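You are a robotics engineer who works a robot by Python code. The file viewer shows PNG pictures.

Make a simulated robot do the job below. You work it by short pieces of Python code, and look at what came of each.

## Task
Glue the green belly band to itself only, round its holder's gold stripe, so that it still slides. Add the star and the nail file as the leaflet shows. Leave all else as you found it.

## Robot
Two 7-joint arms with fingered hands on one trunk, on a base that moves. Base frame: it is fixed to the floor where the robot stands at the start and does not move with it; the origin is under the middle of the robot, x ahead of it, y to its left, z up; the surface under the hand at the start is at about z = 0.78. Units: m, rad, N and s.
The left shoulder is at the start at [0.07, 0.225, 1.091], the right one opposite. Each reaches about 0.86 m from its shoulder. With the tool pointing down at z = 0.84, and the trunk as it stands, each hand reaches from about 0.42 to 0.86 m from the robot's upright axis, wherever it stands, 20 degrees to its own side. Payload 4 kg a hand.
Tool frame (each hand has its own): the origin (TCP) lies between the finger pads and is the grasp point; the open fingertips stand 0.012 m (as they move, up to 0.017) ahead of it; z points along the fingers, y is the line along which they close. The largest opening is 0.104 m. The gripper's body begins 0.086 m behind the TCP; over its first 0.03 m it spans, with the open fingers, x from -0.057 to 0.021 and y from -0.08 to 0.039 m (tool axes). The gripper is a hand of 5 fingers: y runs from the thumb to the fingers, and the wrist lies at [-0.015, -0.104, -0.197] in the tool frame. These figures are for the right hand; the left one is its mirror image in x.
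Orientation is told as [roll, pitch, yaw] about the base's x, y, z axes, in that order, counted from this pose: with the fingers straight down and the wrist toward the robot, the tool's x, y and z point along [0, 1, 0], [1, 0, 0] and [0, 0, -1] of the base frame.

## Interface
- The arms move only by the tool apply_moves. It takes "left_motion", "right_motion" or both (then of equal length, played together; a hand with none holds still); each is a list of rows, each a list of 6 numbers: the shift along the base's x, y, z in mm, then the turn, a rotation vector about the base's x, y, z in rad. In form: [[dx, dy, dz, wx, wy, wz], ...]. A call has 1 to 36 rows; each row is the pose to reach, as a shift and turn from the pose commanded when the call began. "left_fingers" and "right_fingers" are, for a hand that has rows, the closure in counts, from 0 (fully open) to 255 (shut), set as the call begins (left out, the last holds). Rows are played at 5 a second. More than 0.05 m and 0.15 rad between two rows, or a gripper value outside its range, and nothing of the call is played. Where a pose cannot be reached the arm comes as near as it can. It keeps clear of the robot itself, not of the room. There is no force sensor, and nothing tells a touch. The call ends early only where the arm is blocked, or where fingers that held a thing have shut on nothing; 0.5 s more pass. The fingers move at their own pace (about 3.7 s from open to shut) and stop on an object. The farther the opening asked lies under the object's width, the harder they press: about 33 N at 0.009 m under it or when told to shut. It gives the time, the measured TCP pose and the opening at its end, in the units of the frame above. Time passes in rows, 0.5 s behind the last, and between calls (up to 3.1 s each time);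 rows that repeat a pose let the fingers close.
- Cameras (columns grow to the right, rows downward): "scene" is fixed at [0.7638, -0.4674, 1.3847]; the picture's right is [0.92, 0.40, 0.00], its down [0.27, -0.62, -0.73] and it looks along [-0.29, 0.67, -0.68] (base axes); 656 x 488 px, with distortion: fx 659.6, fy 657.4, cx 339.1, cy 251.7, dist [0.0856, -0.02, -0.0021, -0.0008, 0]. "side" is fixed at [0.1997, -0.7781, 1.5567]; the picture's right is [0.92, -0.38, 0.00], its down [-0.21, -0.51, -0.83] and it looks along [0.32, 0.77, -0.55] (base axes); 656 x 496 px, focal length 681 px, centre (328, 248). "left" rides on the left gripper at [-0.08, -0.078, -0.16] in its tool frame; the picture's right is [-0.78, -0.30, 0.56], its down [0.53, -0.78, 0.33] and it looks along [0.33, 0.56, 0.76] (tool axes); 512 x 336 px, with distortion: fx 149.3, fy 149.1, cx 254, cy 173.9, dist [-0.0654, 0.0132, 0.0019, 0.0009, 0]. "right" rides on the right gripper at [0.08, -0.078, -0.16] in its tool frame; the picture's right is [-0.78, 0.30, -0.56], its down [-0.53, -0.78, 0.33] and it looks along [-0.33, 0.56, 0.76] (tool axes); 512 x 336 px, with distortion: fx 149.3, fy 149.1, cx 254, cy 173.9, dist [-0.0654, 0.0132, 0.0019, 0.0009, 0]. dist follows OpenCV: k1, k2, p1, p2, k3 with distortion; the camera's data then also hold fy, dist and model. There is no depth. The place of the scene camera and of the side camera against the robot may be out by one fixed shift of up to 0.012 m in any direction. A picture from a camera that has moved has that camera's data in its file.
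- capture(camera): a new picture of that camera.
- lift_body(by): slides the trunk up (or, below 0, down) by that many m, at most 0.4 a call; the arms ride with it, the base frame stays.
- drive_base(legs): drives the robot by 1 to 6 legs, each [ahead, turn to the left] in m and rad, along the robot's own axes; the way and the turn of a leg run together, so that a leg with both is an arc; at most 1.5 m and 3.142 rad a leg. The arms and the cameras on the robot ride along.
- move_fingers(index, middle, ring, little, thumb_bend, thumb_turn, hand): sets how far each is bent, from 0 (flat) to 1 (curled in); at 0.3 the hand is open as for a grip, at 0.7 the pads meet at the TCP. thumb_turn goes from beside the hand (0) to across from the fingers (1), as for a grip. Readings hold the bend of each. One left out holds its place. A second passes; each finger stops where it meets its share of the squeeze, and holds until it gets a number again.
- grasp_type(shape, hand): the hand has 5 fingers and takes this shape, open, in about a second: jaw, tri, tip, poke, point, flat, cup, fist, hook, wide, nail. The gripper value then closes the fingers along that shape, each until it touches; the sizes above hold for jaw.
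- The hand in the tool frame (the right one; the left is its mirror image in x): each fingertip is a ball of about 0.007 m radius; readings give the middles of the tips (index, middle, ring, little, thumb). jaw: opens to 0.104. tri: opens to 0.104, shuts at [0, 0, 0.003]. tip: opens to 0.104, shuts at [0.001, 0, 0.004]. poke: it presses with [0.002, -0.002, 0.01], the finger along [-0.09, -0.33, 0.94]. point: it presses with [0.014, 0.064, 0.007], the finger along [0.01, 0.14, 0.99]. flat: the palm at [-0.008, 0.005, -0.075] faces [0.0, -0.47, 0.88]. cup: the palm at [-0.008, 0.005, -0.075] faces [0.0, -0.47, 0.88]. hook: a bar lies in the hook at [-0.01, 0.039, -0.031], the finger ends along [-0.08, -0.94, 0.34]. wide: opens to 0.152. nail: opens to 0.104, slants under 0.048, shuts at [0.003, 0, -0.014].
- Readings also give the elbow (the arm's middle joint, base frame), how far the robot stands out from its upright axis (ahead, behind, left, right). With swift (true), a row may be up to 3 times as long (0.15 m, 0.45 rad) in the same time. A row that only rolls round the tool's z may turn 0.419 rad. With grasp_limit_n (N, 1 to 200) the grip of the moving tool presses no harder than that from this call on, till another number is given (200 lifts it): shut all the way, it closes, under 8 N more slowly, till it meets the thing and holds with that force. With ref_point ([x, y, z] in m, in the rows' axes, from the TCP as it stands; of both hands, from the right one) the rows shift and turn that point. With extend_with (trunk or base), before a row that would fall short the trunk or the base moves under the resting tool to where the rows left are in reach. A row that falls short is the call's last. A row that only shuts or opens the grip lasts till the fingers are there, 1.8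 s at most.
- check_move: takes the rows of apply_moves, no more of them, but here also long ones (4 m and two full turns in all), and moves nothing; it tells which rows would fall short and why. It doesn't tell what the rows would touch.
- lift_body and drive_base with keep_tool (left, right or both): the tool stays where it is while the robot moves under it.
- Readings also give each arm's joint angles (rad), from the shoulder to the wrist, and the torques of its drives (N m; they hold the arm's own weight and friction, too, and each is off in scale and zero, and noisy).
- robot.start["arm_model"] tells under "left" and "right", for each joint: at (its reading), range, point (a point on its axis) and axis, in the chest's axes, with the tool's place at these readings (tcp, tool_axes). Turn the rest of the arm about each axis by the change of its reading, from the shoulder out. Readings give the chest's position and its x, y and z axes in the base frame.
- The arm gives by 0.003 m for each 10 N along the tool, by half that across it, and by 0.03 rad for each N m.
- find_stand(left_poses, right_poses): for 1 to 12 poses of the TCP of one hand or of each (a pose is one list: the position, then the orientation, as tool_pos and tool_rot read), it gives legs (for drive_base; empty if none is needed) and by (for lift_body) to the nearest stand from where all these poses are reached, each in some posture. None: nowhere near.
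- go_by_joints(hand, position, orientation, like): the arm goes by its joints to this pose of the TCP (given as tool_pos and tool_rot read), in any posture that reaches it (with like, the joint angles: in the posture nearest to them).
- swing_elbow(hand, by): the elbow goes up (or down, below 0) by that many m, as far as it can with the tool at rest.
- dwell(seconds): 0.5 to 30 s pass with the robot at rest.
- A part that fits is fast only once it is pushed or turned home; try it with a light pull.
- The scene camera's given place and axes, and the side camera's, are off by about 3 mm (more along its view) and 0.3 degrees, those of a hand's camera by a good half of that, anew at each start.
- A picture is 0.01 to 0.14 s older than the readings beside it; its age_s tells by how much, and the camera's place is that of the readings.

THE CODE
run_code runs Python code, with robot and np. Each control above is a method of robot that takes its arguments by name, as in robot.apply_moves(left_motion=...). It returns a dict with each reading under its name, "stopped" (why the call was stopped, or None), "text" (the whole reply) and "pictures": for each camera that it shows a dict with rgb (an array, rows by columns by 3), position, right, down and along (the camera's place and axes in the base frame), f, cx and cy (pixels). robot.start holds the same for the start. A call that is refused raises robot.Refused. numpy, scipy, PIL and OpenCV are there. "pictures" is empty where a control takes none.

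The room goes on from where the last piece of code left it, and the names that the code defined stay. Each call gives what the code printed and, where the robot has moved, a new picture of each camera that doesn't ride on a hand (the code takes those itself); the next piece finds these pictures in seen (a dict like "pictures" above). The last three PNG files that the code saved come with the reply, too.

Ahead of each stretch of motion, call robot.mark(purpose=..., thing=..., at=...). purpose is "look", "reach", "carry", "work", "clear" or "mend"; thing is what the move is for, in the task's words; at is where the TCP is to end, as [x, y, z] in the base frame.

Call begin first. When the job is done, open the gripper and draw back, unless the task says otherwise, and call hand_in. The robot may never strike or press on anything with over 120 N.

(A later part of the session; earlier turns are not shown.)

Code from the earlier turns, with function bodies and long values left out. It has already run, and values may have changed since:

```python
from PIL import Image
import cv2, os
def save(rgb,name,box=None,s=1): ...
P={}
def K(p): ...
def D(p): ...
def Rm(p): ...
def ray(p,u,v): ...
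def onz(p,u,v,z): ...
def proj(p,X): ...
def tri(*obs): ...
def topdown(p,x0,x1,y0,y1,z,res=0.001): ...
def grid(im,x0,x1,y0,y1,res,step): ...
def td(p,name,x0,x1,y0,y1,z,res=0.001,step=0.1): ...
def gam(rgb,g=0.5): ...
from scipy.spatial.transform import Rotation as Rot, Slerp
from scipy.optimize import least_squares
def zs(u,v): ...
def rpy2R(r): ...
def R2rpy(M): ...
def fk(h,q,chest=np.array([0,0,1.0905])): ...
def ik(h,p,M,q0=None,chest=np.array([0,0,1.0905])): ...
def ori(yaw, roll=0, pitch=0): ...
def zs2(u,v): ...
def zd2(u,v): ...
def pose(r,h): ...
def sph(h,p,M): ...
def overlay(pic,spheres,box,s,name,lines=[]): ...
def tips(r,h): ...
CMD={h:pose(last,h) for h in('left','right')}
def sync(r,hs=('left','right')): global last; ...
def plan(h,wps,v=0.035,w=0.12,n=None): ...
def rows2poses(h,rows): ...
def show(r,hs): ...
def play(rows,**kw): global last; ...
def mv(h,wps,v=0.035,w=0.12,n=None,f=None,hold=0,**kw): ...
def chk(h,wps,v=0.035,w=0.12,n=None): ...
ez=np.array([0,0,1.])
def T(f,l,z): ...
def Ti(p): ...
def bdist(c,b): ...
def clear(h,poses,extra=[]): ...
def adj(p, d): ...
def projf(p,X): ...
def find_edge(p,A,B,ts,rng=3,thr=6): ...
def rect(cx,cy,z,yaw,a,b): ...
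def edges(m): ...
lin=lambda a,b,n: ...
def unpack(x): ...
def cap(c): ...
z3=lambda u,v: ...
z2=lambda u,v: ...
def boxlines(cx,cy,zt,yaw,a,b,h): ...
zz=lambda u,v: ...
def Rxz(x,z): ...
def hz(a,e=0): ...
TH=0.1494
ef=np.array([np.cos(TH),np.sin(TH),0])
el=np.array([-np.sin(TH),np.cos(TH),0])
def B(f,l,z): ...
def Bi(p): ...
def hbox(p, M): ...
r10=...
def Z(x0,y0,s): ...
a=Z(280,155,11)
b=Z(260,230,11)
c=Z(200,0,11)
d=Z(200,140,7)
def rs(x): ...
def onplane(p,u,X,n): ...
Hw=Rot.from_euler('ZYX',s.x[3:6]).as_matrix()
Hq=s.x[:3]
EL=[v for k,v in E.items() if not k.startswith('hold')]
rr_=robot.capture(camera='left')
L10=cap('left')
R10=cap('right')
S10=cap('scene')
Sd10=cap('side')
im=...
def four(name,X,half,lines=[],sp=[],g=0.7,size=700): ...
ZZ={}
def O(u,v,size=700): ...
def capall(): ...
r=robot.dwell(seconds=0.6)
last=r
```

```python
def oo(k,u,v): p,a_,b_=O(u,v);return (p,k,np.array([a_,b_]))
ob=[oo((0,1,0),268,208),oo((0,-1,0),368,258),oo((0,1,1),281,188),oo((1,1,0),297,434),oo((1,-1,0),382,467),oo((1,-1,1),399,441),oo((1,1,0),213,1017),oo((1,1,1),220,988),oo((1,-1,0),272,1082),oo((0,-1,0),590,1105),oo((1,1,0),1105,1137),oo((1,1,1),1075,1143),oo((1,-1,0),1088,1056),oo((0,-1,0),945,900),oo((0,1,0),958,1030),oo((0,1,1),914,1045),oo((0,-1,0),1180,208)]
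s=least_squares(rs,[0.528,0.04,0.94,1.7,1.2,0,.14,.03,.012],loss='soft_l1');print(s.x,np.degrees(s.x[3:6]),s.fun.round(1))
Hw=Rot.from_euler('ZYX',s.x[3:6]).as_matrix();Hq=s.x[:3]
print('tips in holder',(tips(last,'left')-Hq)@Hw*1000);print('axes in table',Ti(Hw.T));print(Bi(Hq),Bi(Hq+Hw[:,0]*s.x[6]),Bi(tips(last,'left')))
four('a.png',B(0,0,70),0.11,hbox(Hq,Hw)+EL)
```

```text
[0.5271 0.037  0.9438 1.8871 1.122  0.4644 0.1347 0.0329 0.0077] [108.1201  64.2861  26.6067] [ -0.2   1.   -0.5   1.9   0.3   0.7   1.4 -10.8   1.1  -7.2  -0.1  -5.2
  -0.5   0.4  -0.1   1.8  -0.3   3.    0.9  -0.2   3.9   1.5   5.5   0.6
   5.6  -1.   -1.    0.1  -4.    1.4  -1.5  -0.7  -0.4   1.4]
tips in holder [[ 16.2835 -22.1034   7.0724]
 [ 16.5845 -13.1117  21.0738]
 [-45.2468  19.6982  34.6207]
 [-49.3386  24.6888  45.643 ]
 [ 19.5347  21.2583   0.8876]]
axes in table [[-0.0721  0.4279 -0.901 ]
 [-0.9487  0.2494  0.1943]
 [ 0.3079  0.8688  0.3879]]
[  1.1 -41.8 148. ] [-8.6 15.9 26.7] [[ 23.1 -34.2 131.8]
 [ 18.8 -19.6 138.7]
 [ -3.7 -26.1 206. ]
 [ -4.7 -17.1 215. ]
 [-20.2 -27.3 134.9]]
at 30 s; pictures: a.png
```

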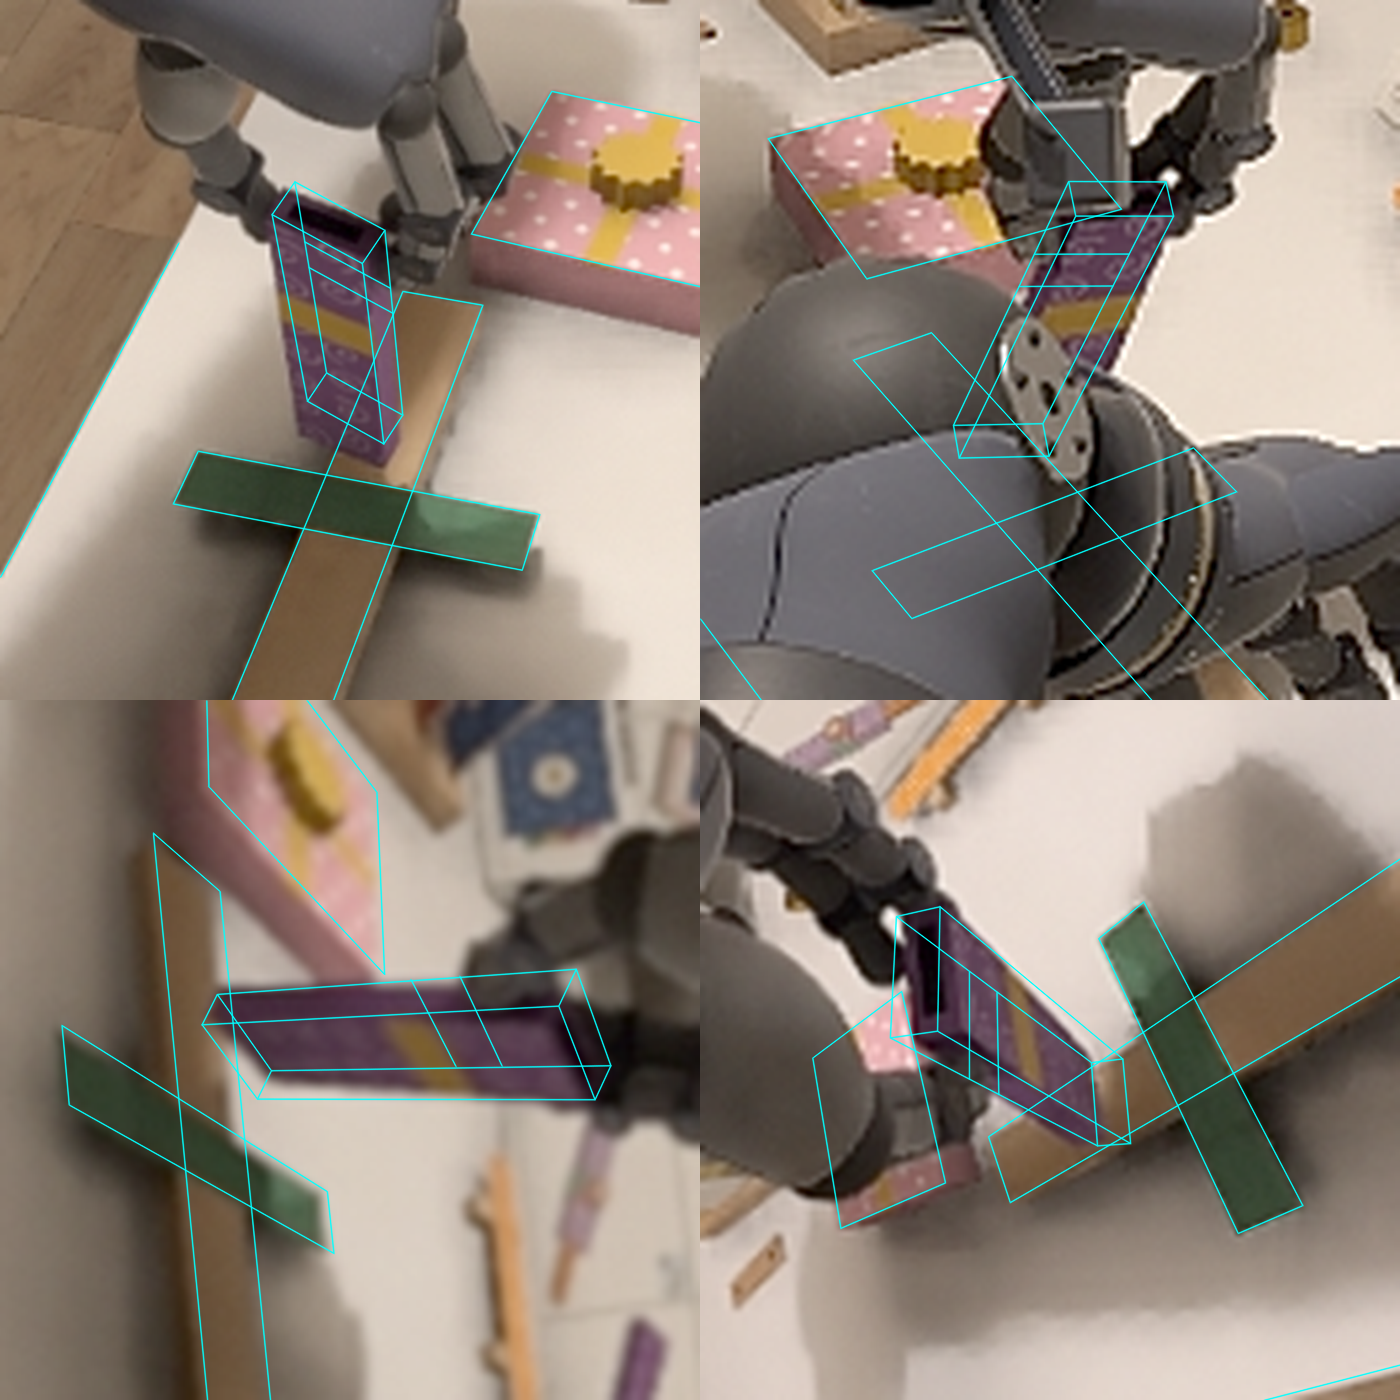

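```python
ft=np.array(last['left_fingertips']);pv=(ft[0]+ft[4])/2;cl=np.array([-0.0085,0.0425,0.0013]);cl/=np.linalg.norm(cl)
def alignM(M,v,t):
    a_=M@v;ax=np.cross(a_,t);return Rot.from_rotvec(ax/np.linalg.norm(ax)*np.arcsin(np.linalg.norm(ax))).as_matrix()@M
def piv(f,l,z,roll):
    M=alignM(ori(10,roll,-2),cl,ef);return (B(f,l,z)-M@pv,M)
CMD['left']=(CMD['left'][0]+np.array([0.0013,-0.0003,-0.0007]),CMD['left'][1])
robot.mark(purpose='carry',thing='holder',at=piv(0,-33,7,25)[0].tolist())
chk('left',[piv(0,104,137,15),piv(0,-33,7,28)])
r=mv('left',[piv(0,104,138,15)],n=12);print(r['left_fingertips']);capall();four('a.png',B(0,100,70),0.1,EL)
```

```text
13 every row is in reach
left fingertips at the last pose, as now bent (base frame): [[0.546, 0.048, 0.802], [0.538, 0.061, 0.811], [0.516, 0.038, 0.874], [0.511, 0.045, 0.884], [0.504, 0.042, 0.803]]
t 33.1 stopped: None chest [0.0255, 0.0009, 1.1611]
left [0.5064 0.1846 0.9396] err mm [ 0.9 -0.2  0.6] rot err [ 0.    -0.002 -0.006] w 0.0227 bend [0.6, 0.64, 1.0, 1.0, 0.58, 1.0] 
  q [1.737, 0.658, -1.878, 2.189, 0.922, -1.761, 1.78] elbow [0.3673, 0.4114, 1.1984] 
  tq [14.59, -0.29, 4.66, 0.06, -0.75, -0.57, -0.08]
[[-0.0089, 0.0192, 0.0055], [0.0075, 0.0149, 0.0032], [0.025, -0.0045, -0.0621], [0.0365, -0.0064, -0.0681], [-0.0003, -0.0243, 0.0032]]
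at 33 s; pictures: scene, side, a.png
```

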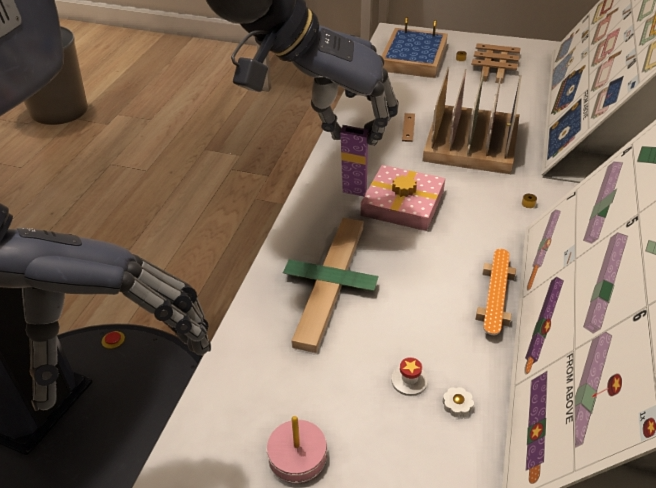

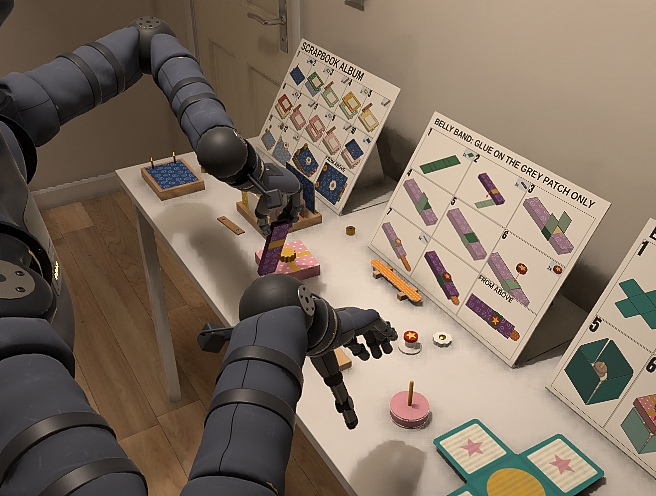

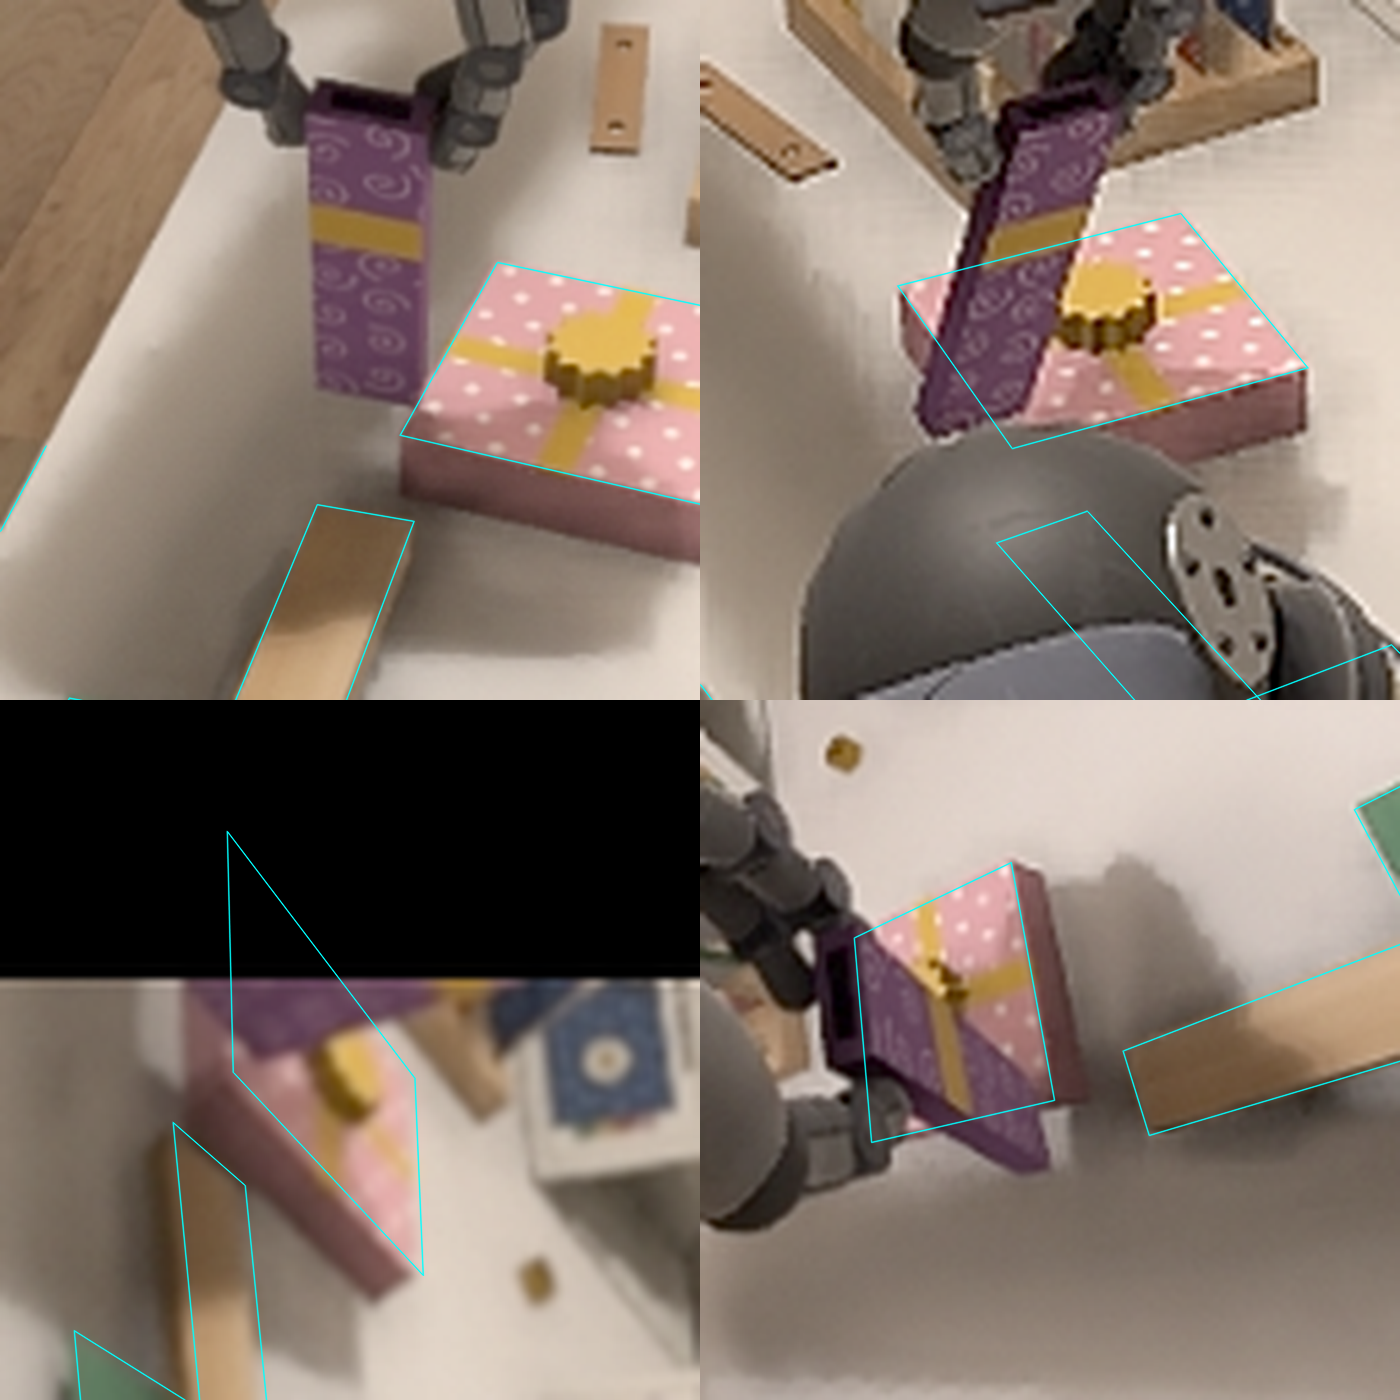

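```python
ob=[oo((0,1,0),307,108),oo((0,-1,0),428,131),oo((0,1,1),318,80),oo((1,1,0),317,390),oo((1,-1,0),417,406),oo((1,1,0),933,437),oo((1,1,1),918,408),oo((1,-1,0),1023,415),oo((0,1,1),1000,105),oo((0,1,0),1020,137),oo((0,-1,0),1125,108),oo((1,1,0),1050,1167),oo((1,1,1),1015,1172),oo((0,1,1),826,1072),oo((0,1,0),872,1060),oo((0,-1,0),858,917)]
s=least_squares(rs,[0.505,0.17,0.95,1.7,1.2,0,.14,.03,.012],loss='soft_l1');print(s.x,np.degrees(s.x[3:6]),s.fun.round(1))
Hw=Rot.from_euler('ZYX',s.x[3:6]).as_matrix();Hq=s.x[:3]
print('tips in holder',(tips(last,'left')-Hq)@Hw*1000);print('axes in table',Ti(Hw.T));print(Bi(Hq),Bi(Hq+Hw[:,0]*s.x[6]),Bi(tips(last,'left')))
for u in[(309,205),(311,243)]: print('stripe',(onplane(P['scene'],O(*u)[1:],Hq,Hw[:,2])-Hq)@Hw*1000)
four('a.png',B(0,100,70),0.1,hbox(Hq,Hw))
```

```text
[0.5102 0.1686 0.9477 1.9049 1.1963 0.1831 0.138  0.032  0.0112] [109.1437  68.5427  10.492 ] [-0.1  1.1 -0.6  1.3 -0.2 -0.2  0.2 -0.8  0.8  0.5  0.   0.1 -0.2  0.1
  1.  -0.8  0.3 -0.3 -0.  -0.6 -0.2 -0.1  0.2  0.7  0.9  1.  -0.4 -0.4
 -0.2 -0.6 -0.5  1.3]
tips in holder [[ 16.4089 -20.3987   7.011 ]
 [ 16.4092 -12.7955  22.3385]
 [-44.6248  16.1293  41.9575]
 [-49.0555  20.8163  53.3706]
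 [ 18.5926  23.9485   6.763 ]]
axes in table [[-0.0672  0.3596 -0.9307]
 [-0.9977 -0.014   0.0666]
 [ 0.0109  0.933   0.3597]]
[  4.   91.  151.9] [ -5.3 140.6  23.5] [[ 23.3 103.7 137.8]
 [ 15.9 117.9 143.8]
 [ -8.6 113.8 209.6]
 [-12.9 122.8 218.2]
 [-21.1 103.6 138.6]]
stripe [42.0465 16.3201 -0.    ]
stripe [60.5837 16.2223 -0.    ]
at 33 s; pictures: a.png
```

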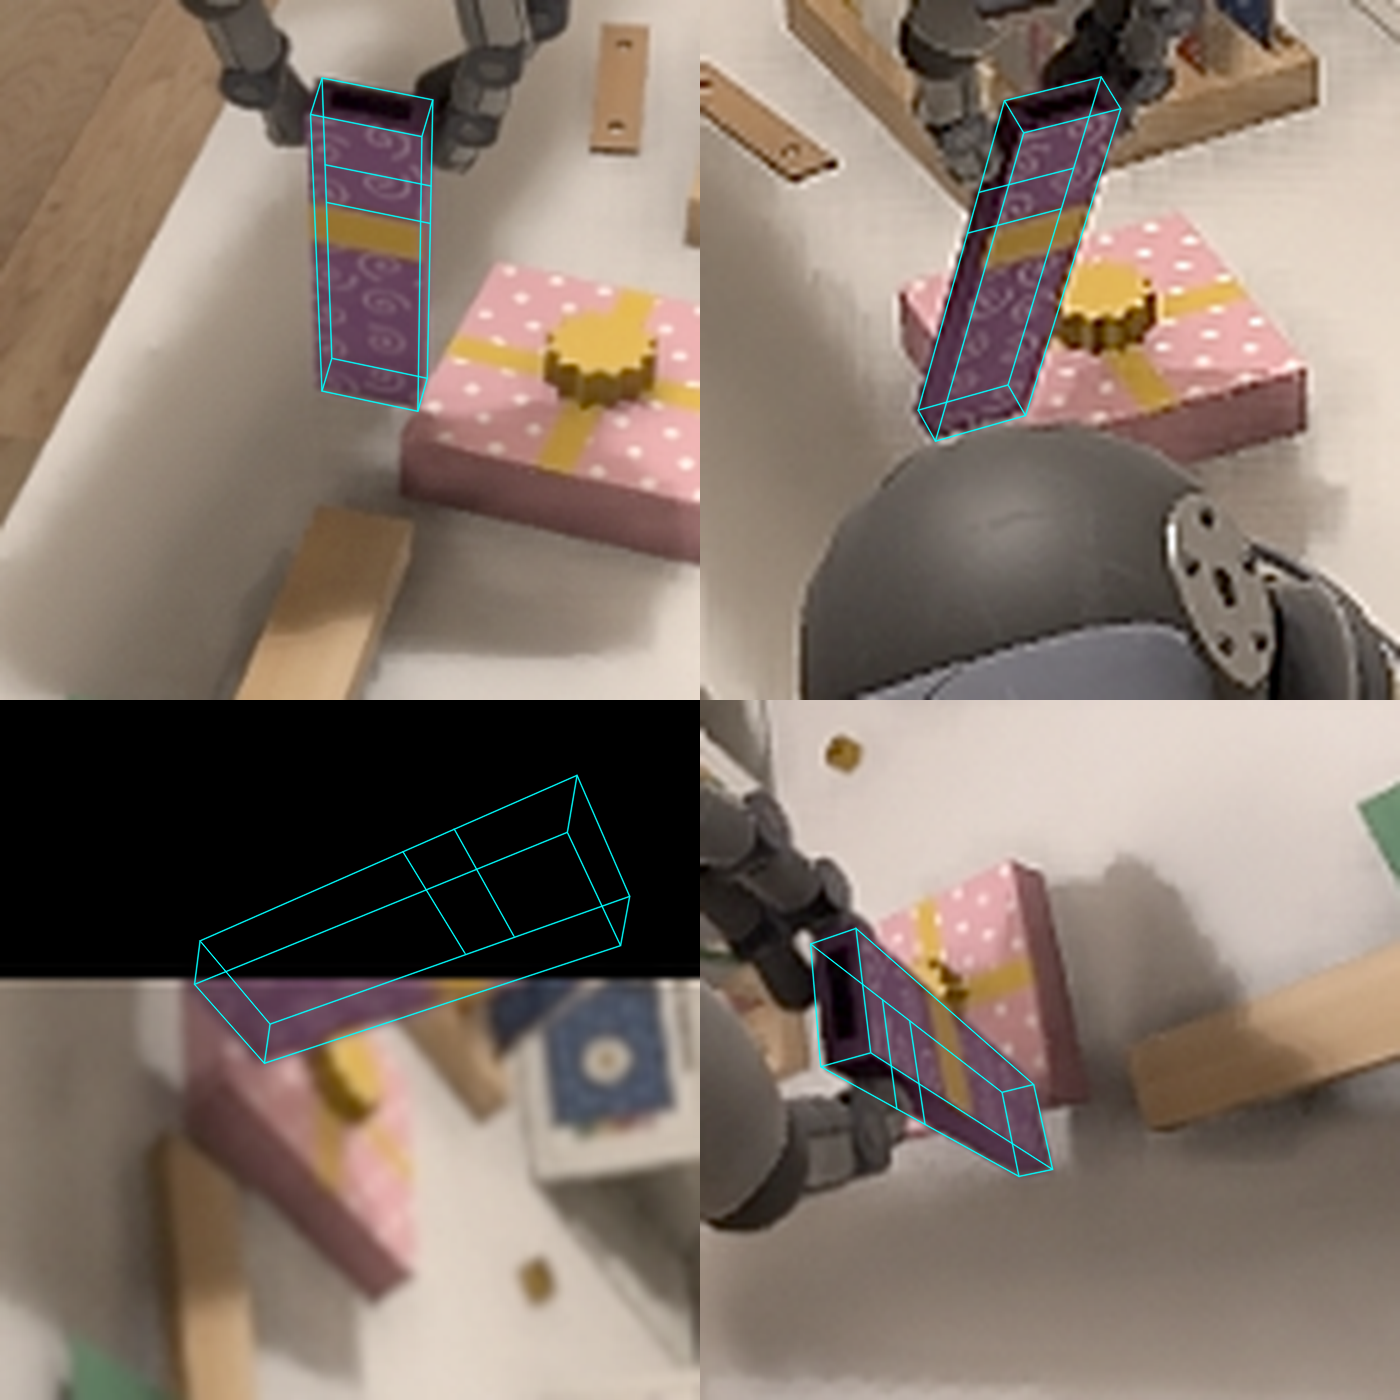

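```python
def lay(th,le,roll,f=-2.5,dz=0,k=0.06):
    t=np.radians(th);a_=np.cos(t)*el-np.sin(t)*ez;tg=ef-k*a_;tg/=np.linalg.norm(tg)
    M=alignM(ori(10,roll,-2),cl,tg)
    return (B(f,le-122.5*np.cos(t)+6.9*np.sin(t),122.5*np.sin(t)+6.9*np.cos(t)+dz)-M@pv,M)
r=mv('left',[lay(68.5,95,15,dz=9),lay(68.5,92,15),lay(55,91,18),lay(40,90,22),lay(26,89.5,26),lay(15,89.5,29)],v=0.016);print(r['left_fingertips']);capall()
def hexp(th,le=89.5,f=0,yaw=0,z=0):
    M=Rot.from_euler('ZY',[TH+np.pi/2+np.radians(yaw),np.radians(th)]).as_matrix();return B(f,le,z)-M[:,0]*0.14,M
four('a.png',B(0,20,15),0.09,hbox(*hexp(15)))
```

```text
t 36.3 stopped: None chest [0.0272, 0.0005, 1.1574]
left [0.5234 0.0526 0.8387] err mm [ 0.7 -0.8 -1.4] rot err [-0.     0.002 -0.005] w 0.024 bend [0.61, 0.64, 1.0, 1.0, 0.58, 1.0] 
  q [1.557, 0.045, -2.039, 1.696, 0.923, -1.829, 1.845] elbow [0.428, 0.2209, 1.1459] 
  tq [16.78, 0.49, 4.43, 0.26, -0.63, -0.7, -0.02]
[[-0.0091, 0.0184, 0.0032], [0.0075, 0.0149, 0.0032], [0.025, -0.0045, -0.0621], [0.0365, -0.0064, -0.0681], [-0.0001, -0.0241, 0.0032]]
at 36 s; pictures: scene, side, a.png
```

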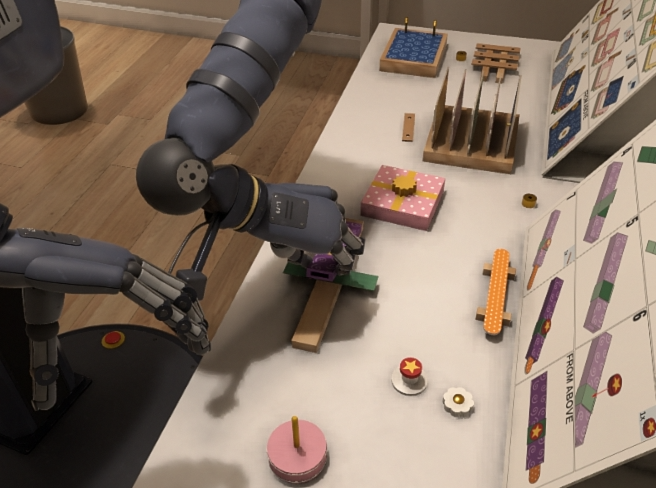

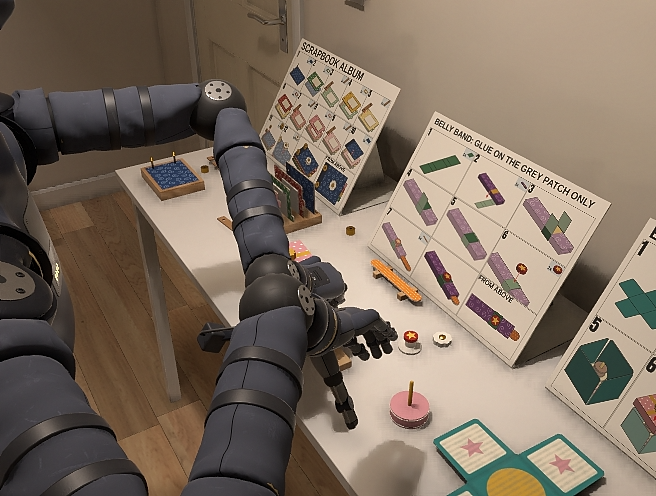

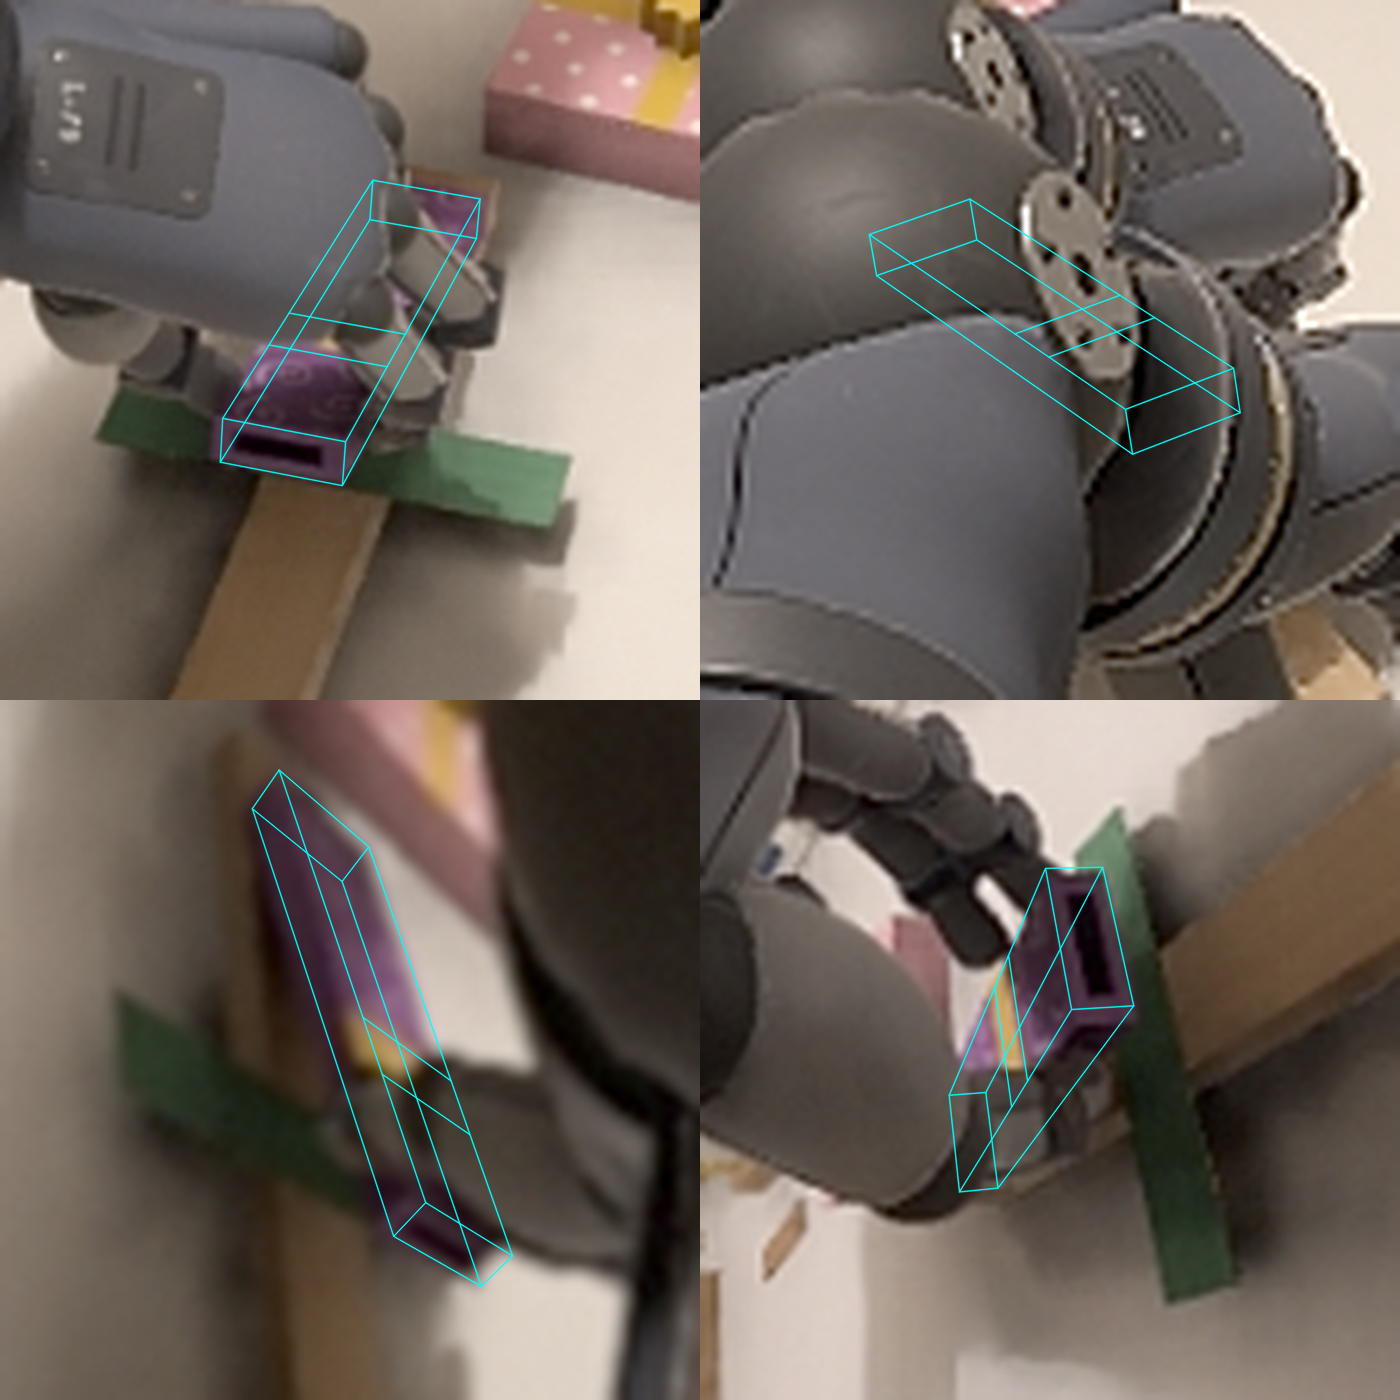

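```python
w=[lay(8,89.5,35,f=-1.5,k=0.045),lay(0.8,89.5,41,f=-0.8,k=0.035)]
rows=chk('left',w,n=7)
r=play({'left':rows});print(r['left_fingertips']);capall()
four('a.png',B(0,20,10),0.09,hbox(*hexp(0.5)))
```

```text
7 every row is in reach
left fingertips at the last pose, as now bent (base frame): [[0.546, 0.047, 0.804], [0.538, 0.058, 0.815], [0.517, 0.023, 0.872], [0.512, 0.027, 0.884], [0.503, 0.042, 0.804]]
t 38.2 stopped: None chest [0.0273, -0.0001, 1.1589]
left [0.5261 0.0463 0.8105] err mm [ 0.6 -0.4 -0.2] rot err [-0.004 -0.003 -0.003] w 0.0214 bend [0.6, 0.65, 1.0, 1.0, 0.59, 1.0] 
  q [1.4, -0.087, -2.04, 1.438, 0.841, -1.957, 1.674] elbow [0.4178, 0.1778, 1.0929] 
  tq [16.73, -0.14, 3.99, 0.57, -0.42, -0.73, -0.05]
[[-0.0088, 0.0195, 0.0054], [0.0075, 0.014, 0.0025], [0.0242, -0.005, -0.063], [0.0376, -0.0057, -0.0693], [0.0005, -0.0233, 0.0026]]
at 38 s; pictures: scene, side, a.png
```

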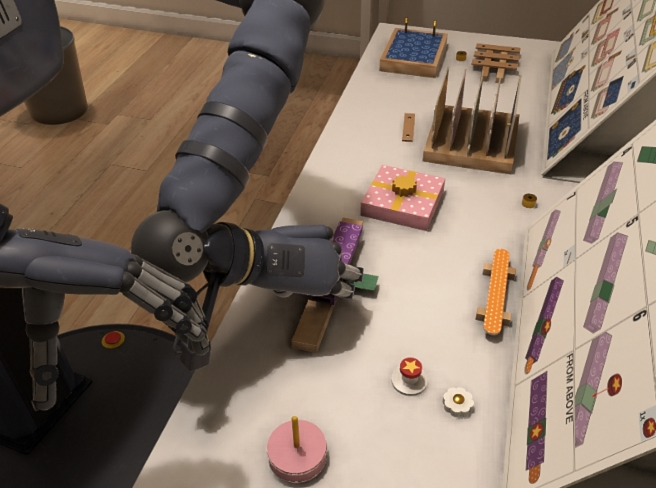

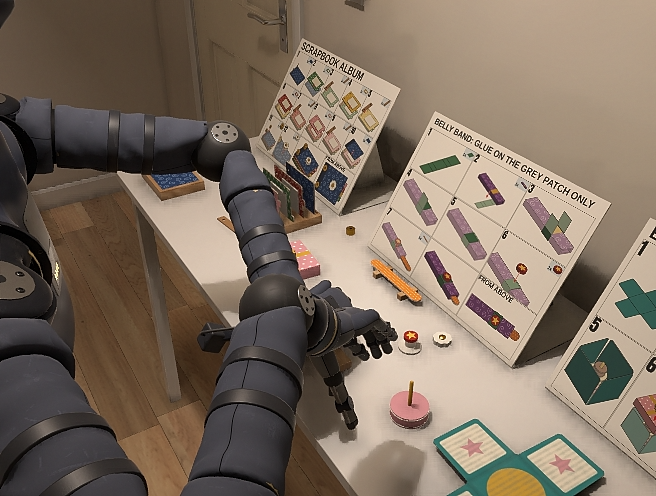

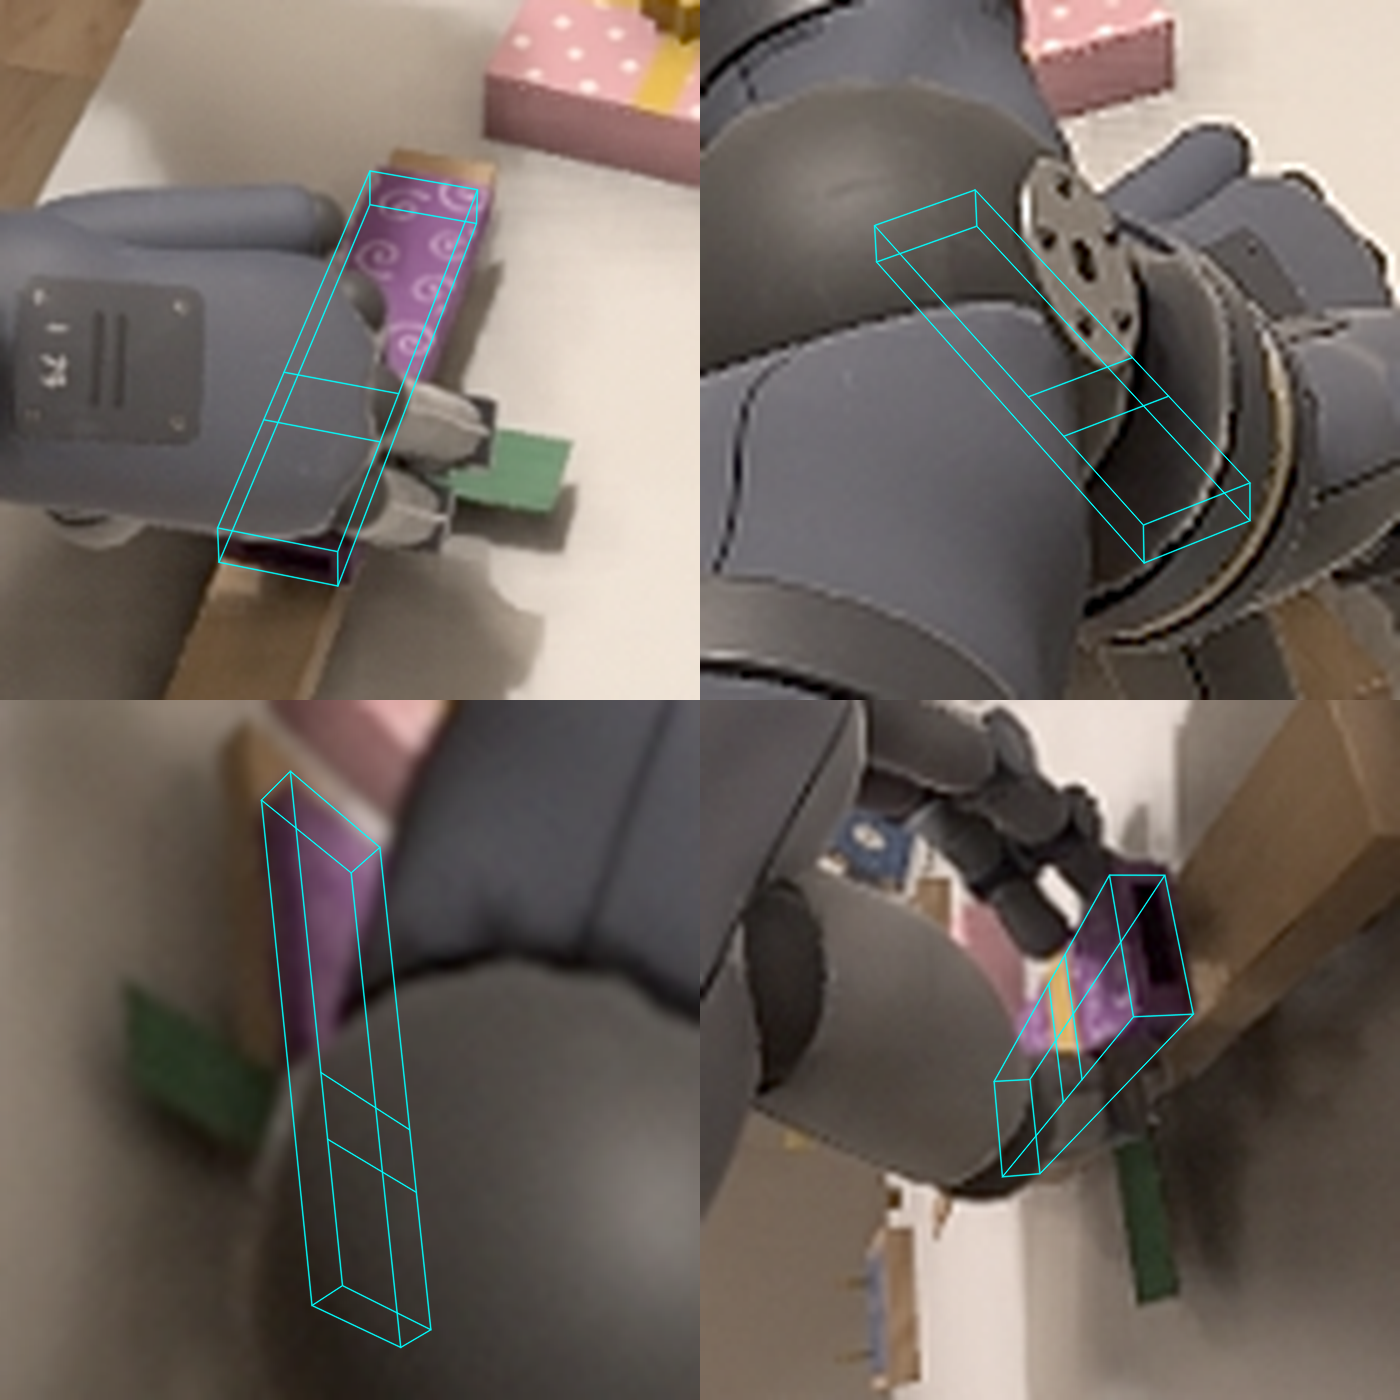

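```python
overlay(P['scene'],[],(285,205,385,325),10,'a.png',hbox(*hexp(0.5))[:6]+EL);overlay(P['left'],[],(230,150,330,260),10,'b.png',hbox(*hexp(0.5))[:6]+EL);
```

```text
at 38 s; pictures: a.png, b.png
```

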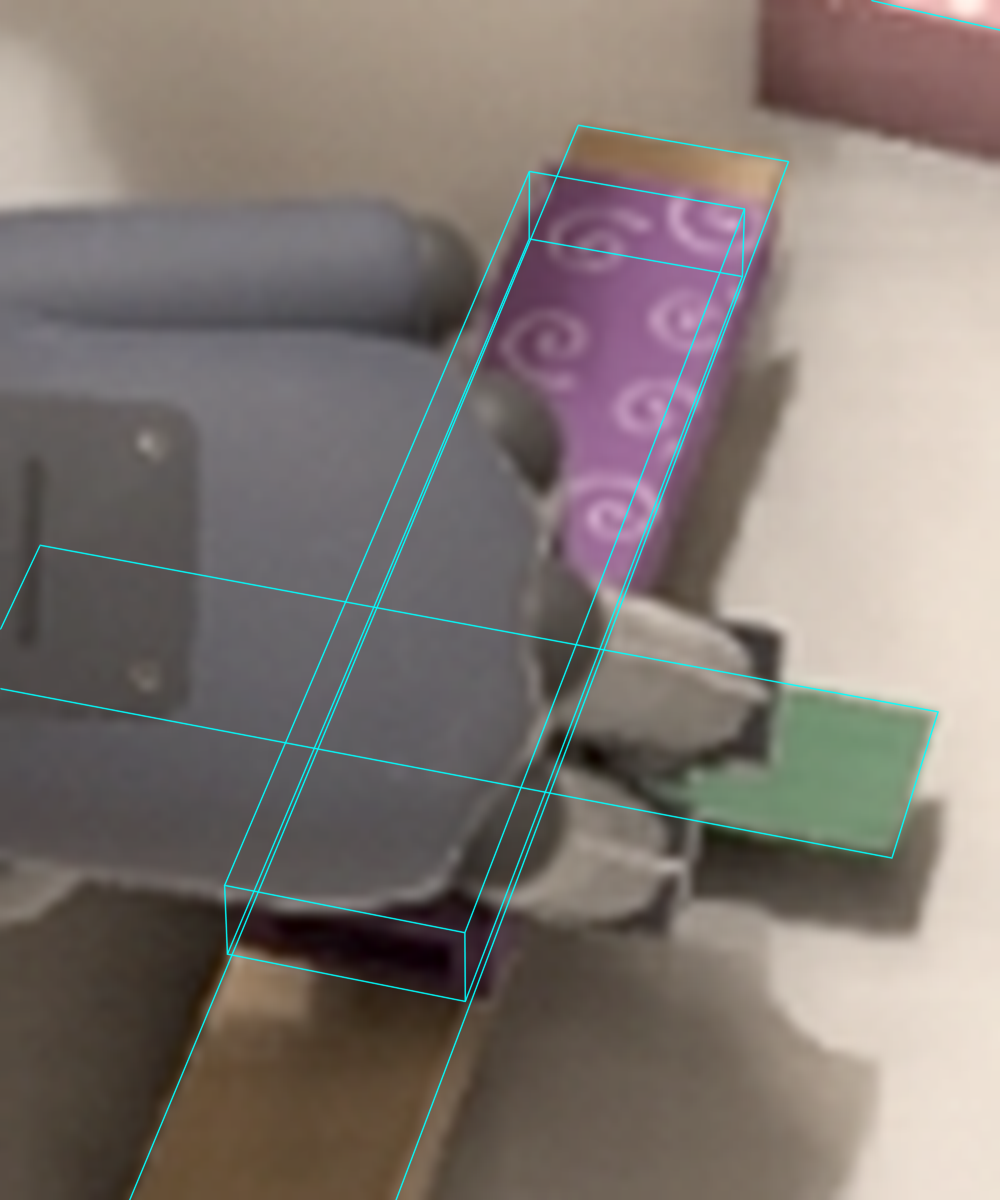

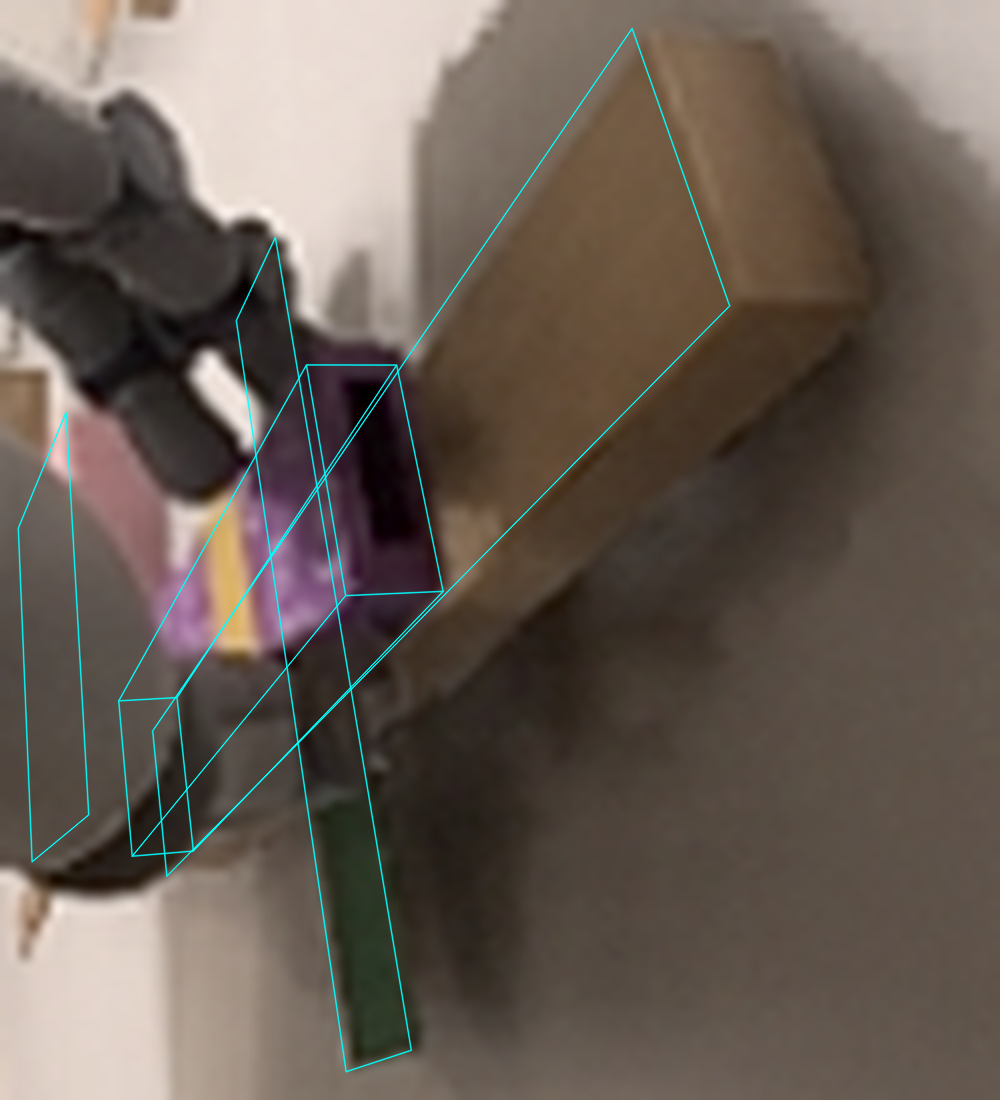

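```python
r=mv('left',[lay(1.8,89,41,f=-1.6,k=0.032),lay(1.6,88.2,41,f=-2.7,k=0.028),lay(0.6,88,41,f=-2.7,k=0.028)],n=4);capall()
overlay(P['scene'],[],(285,205,385,325),10,'a.png',hbox(*hexp(0.5))[:6]+EL);
```

```text
t 39.3 stopped: None chest [0.0274, -0.0001, 1.159]
left [0.525  0.0448 0.8097] err mm [ 1.2 -0.1 -0.6] rot err [-0.003 -0.003 -0.004] w 0.0231 bend [0.61, 0.65, 1.0, 1.0, 0.59, 1.0] 
  q [1.342, -0.065, -1.97, 1.436, 0.756, -2.007, 1.632] elbow [0.4131, 0.1841, 1.0764] 
  tq [16.64, -0.6, 3.89, 0.47, -0.42, -0.57, -0.09]
at 39 s; pictures: scene, side, a.png
```

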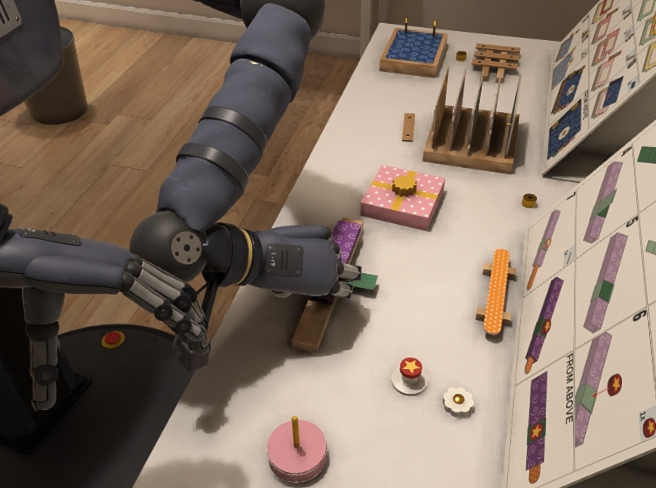

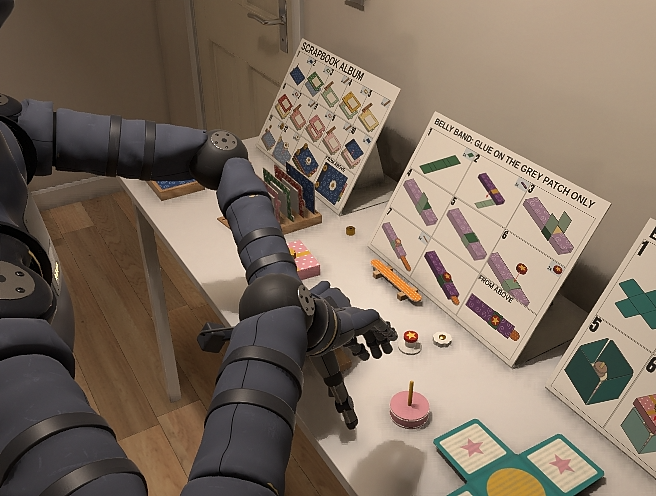

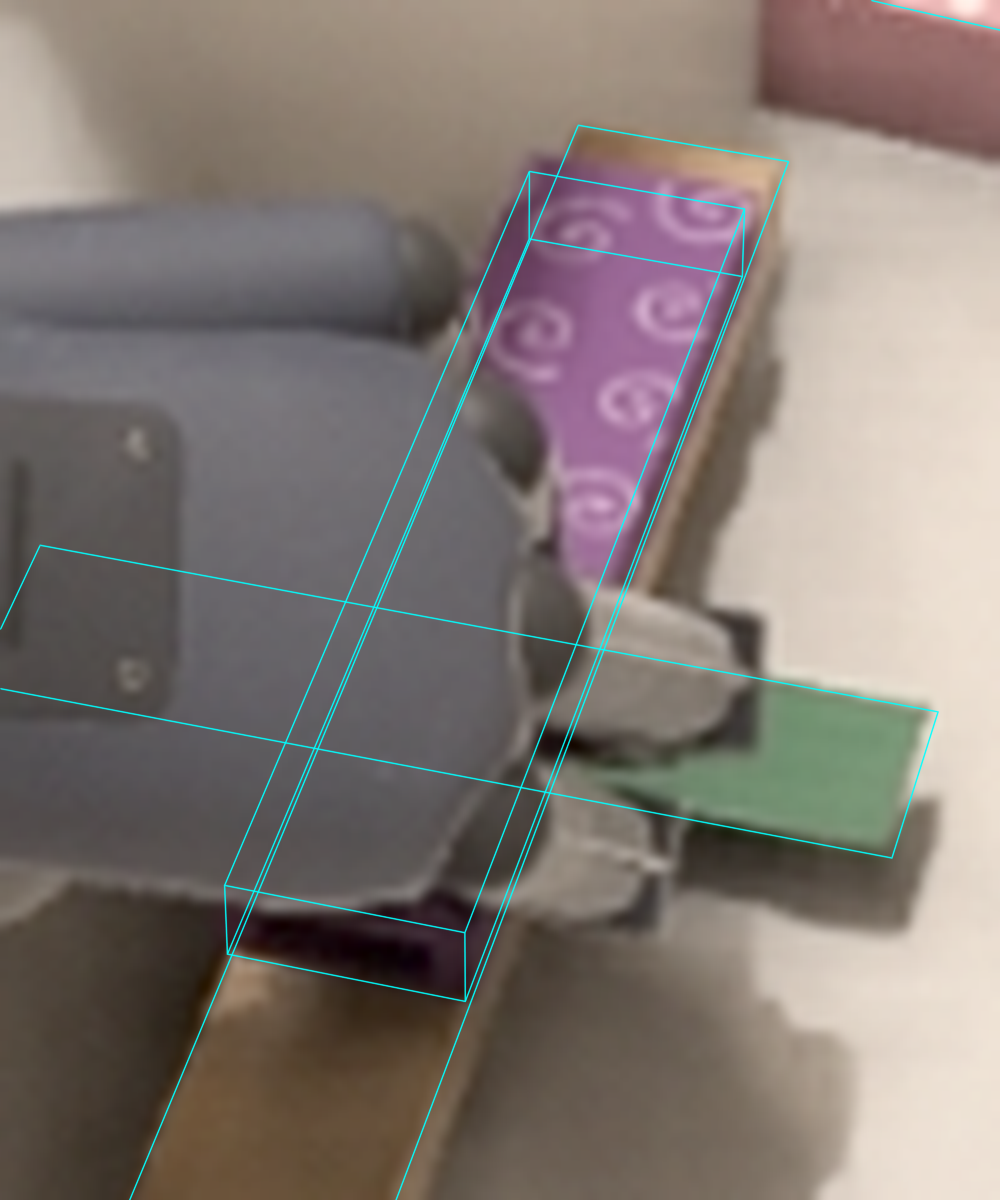

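```python
PTL=np.array([-0.014,0.064,0.007]);Mh=ori(-70,0,-3)
def atp(X,M,tool): return (np.array(X)-M@tool,M)
p,M=CMD['left']
robot.mark(purpose='clear',thing='holder',at=(p+ez*0.04).tolist())
r=mv('left',[p],n=1,f=140)
robot.mark(purpose='reach',thing='holder',at=atp(B(0,40,12),Mh,PTL)[0].tolist())
r=mv('left',[(p+ez*0.035-el*0.003,alignM(ori(10,36,-2),cl,ef)),(B(0,30,70),ori(-20,18,-2)),atp(B(0,45,55),Mh,PTL)])
r=robot.grasp_type(shape='point',hand='left');last=r;print(r['left_fingertips'],r['left_bend']);capall()
four('a.png',B(0,20,10),0.09,hbox(*hexp(0.5))[:1]+EL[4:8],[(t,.007) for t in tips(r,'left')[:1]])
```

```text
t 40.9 stopped: None chest [0.0275, -0.0001, 1.1589]
left [0.5253 0.045  0.8094] err mm [ 1.5  0.1 -0.9] rot err [-0.003 -0.003 -0.004] w 0.0462 bend [0.51, 0.52, 0.95, 0.96, 0.52, 1.0] 
  q [1.342, -0.065, -1.972, 1.436, 0.756, -2.005, 1.632] elbow [0.4157, 0.1866, 1.0828] 
  tq [16.82, -1.25, 4.12, 0.7, -0.57, -0.82, -0.08]
t 45.2 stopped: None chest [0.0277, 0.0002, 1.1605]
left [0.5054 0.1887 0.8546] err mm [1.1 0.9 0.2] rot err [0.    0.    0.002] w 0.0462 bend [0.51, 0.52, 0.95, 0.96, 0.52, 1.0] 
  q [1.672, 1.042, -2.075, 1.888, 1.953, -0.545, -0.693] elbow [0.2792, 0.5016, 1.1704] 
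  tq [13.3, -0.35, 5.73, 0.79, 0.4, 0.52, -0.12]
[[-0.0139, 0.067, -0.0021], [0.0099, -0.0068, -0.0525], [0.0243, -0.0111, -0.0577], [0.0368, -0.0102, -0.0622], [-0.0181, 0.034, -0.0276]] [0.26, 0.96, 0.96, 0.96, 0.97, 0.57]
at 47 s; pictures: scene, side, a.png
```

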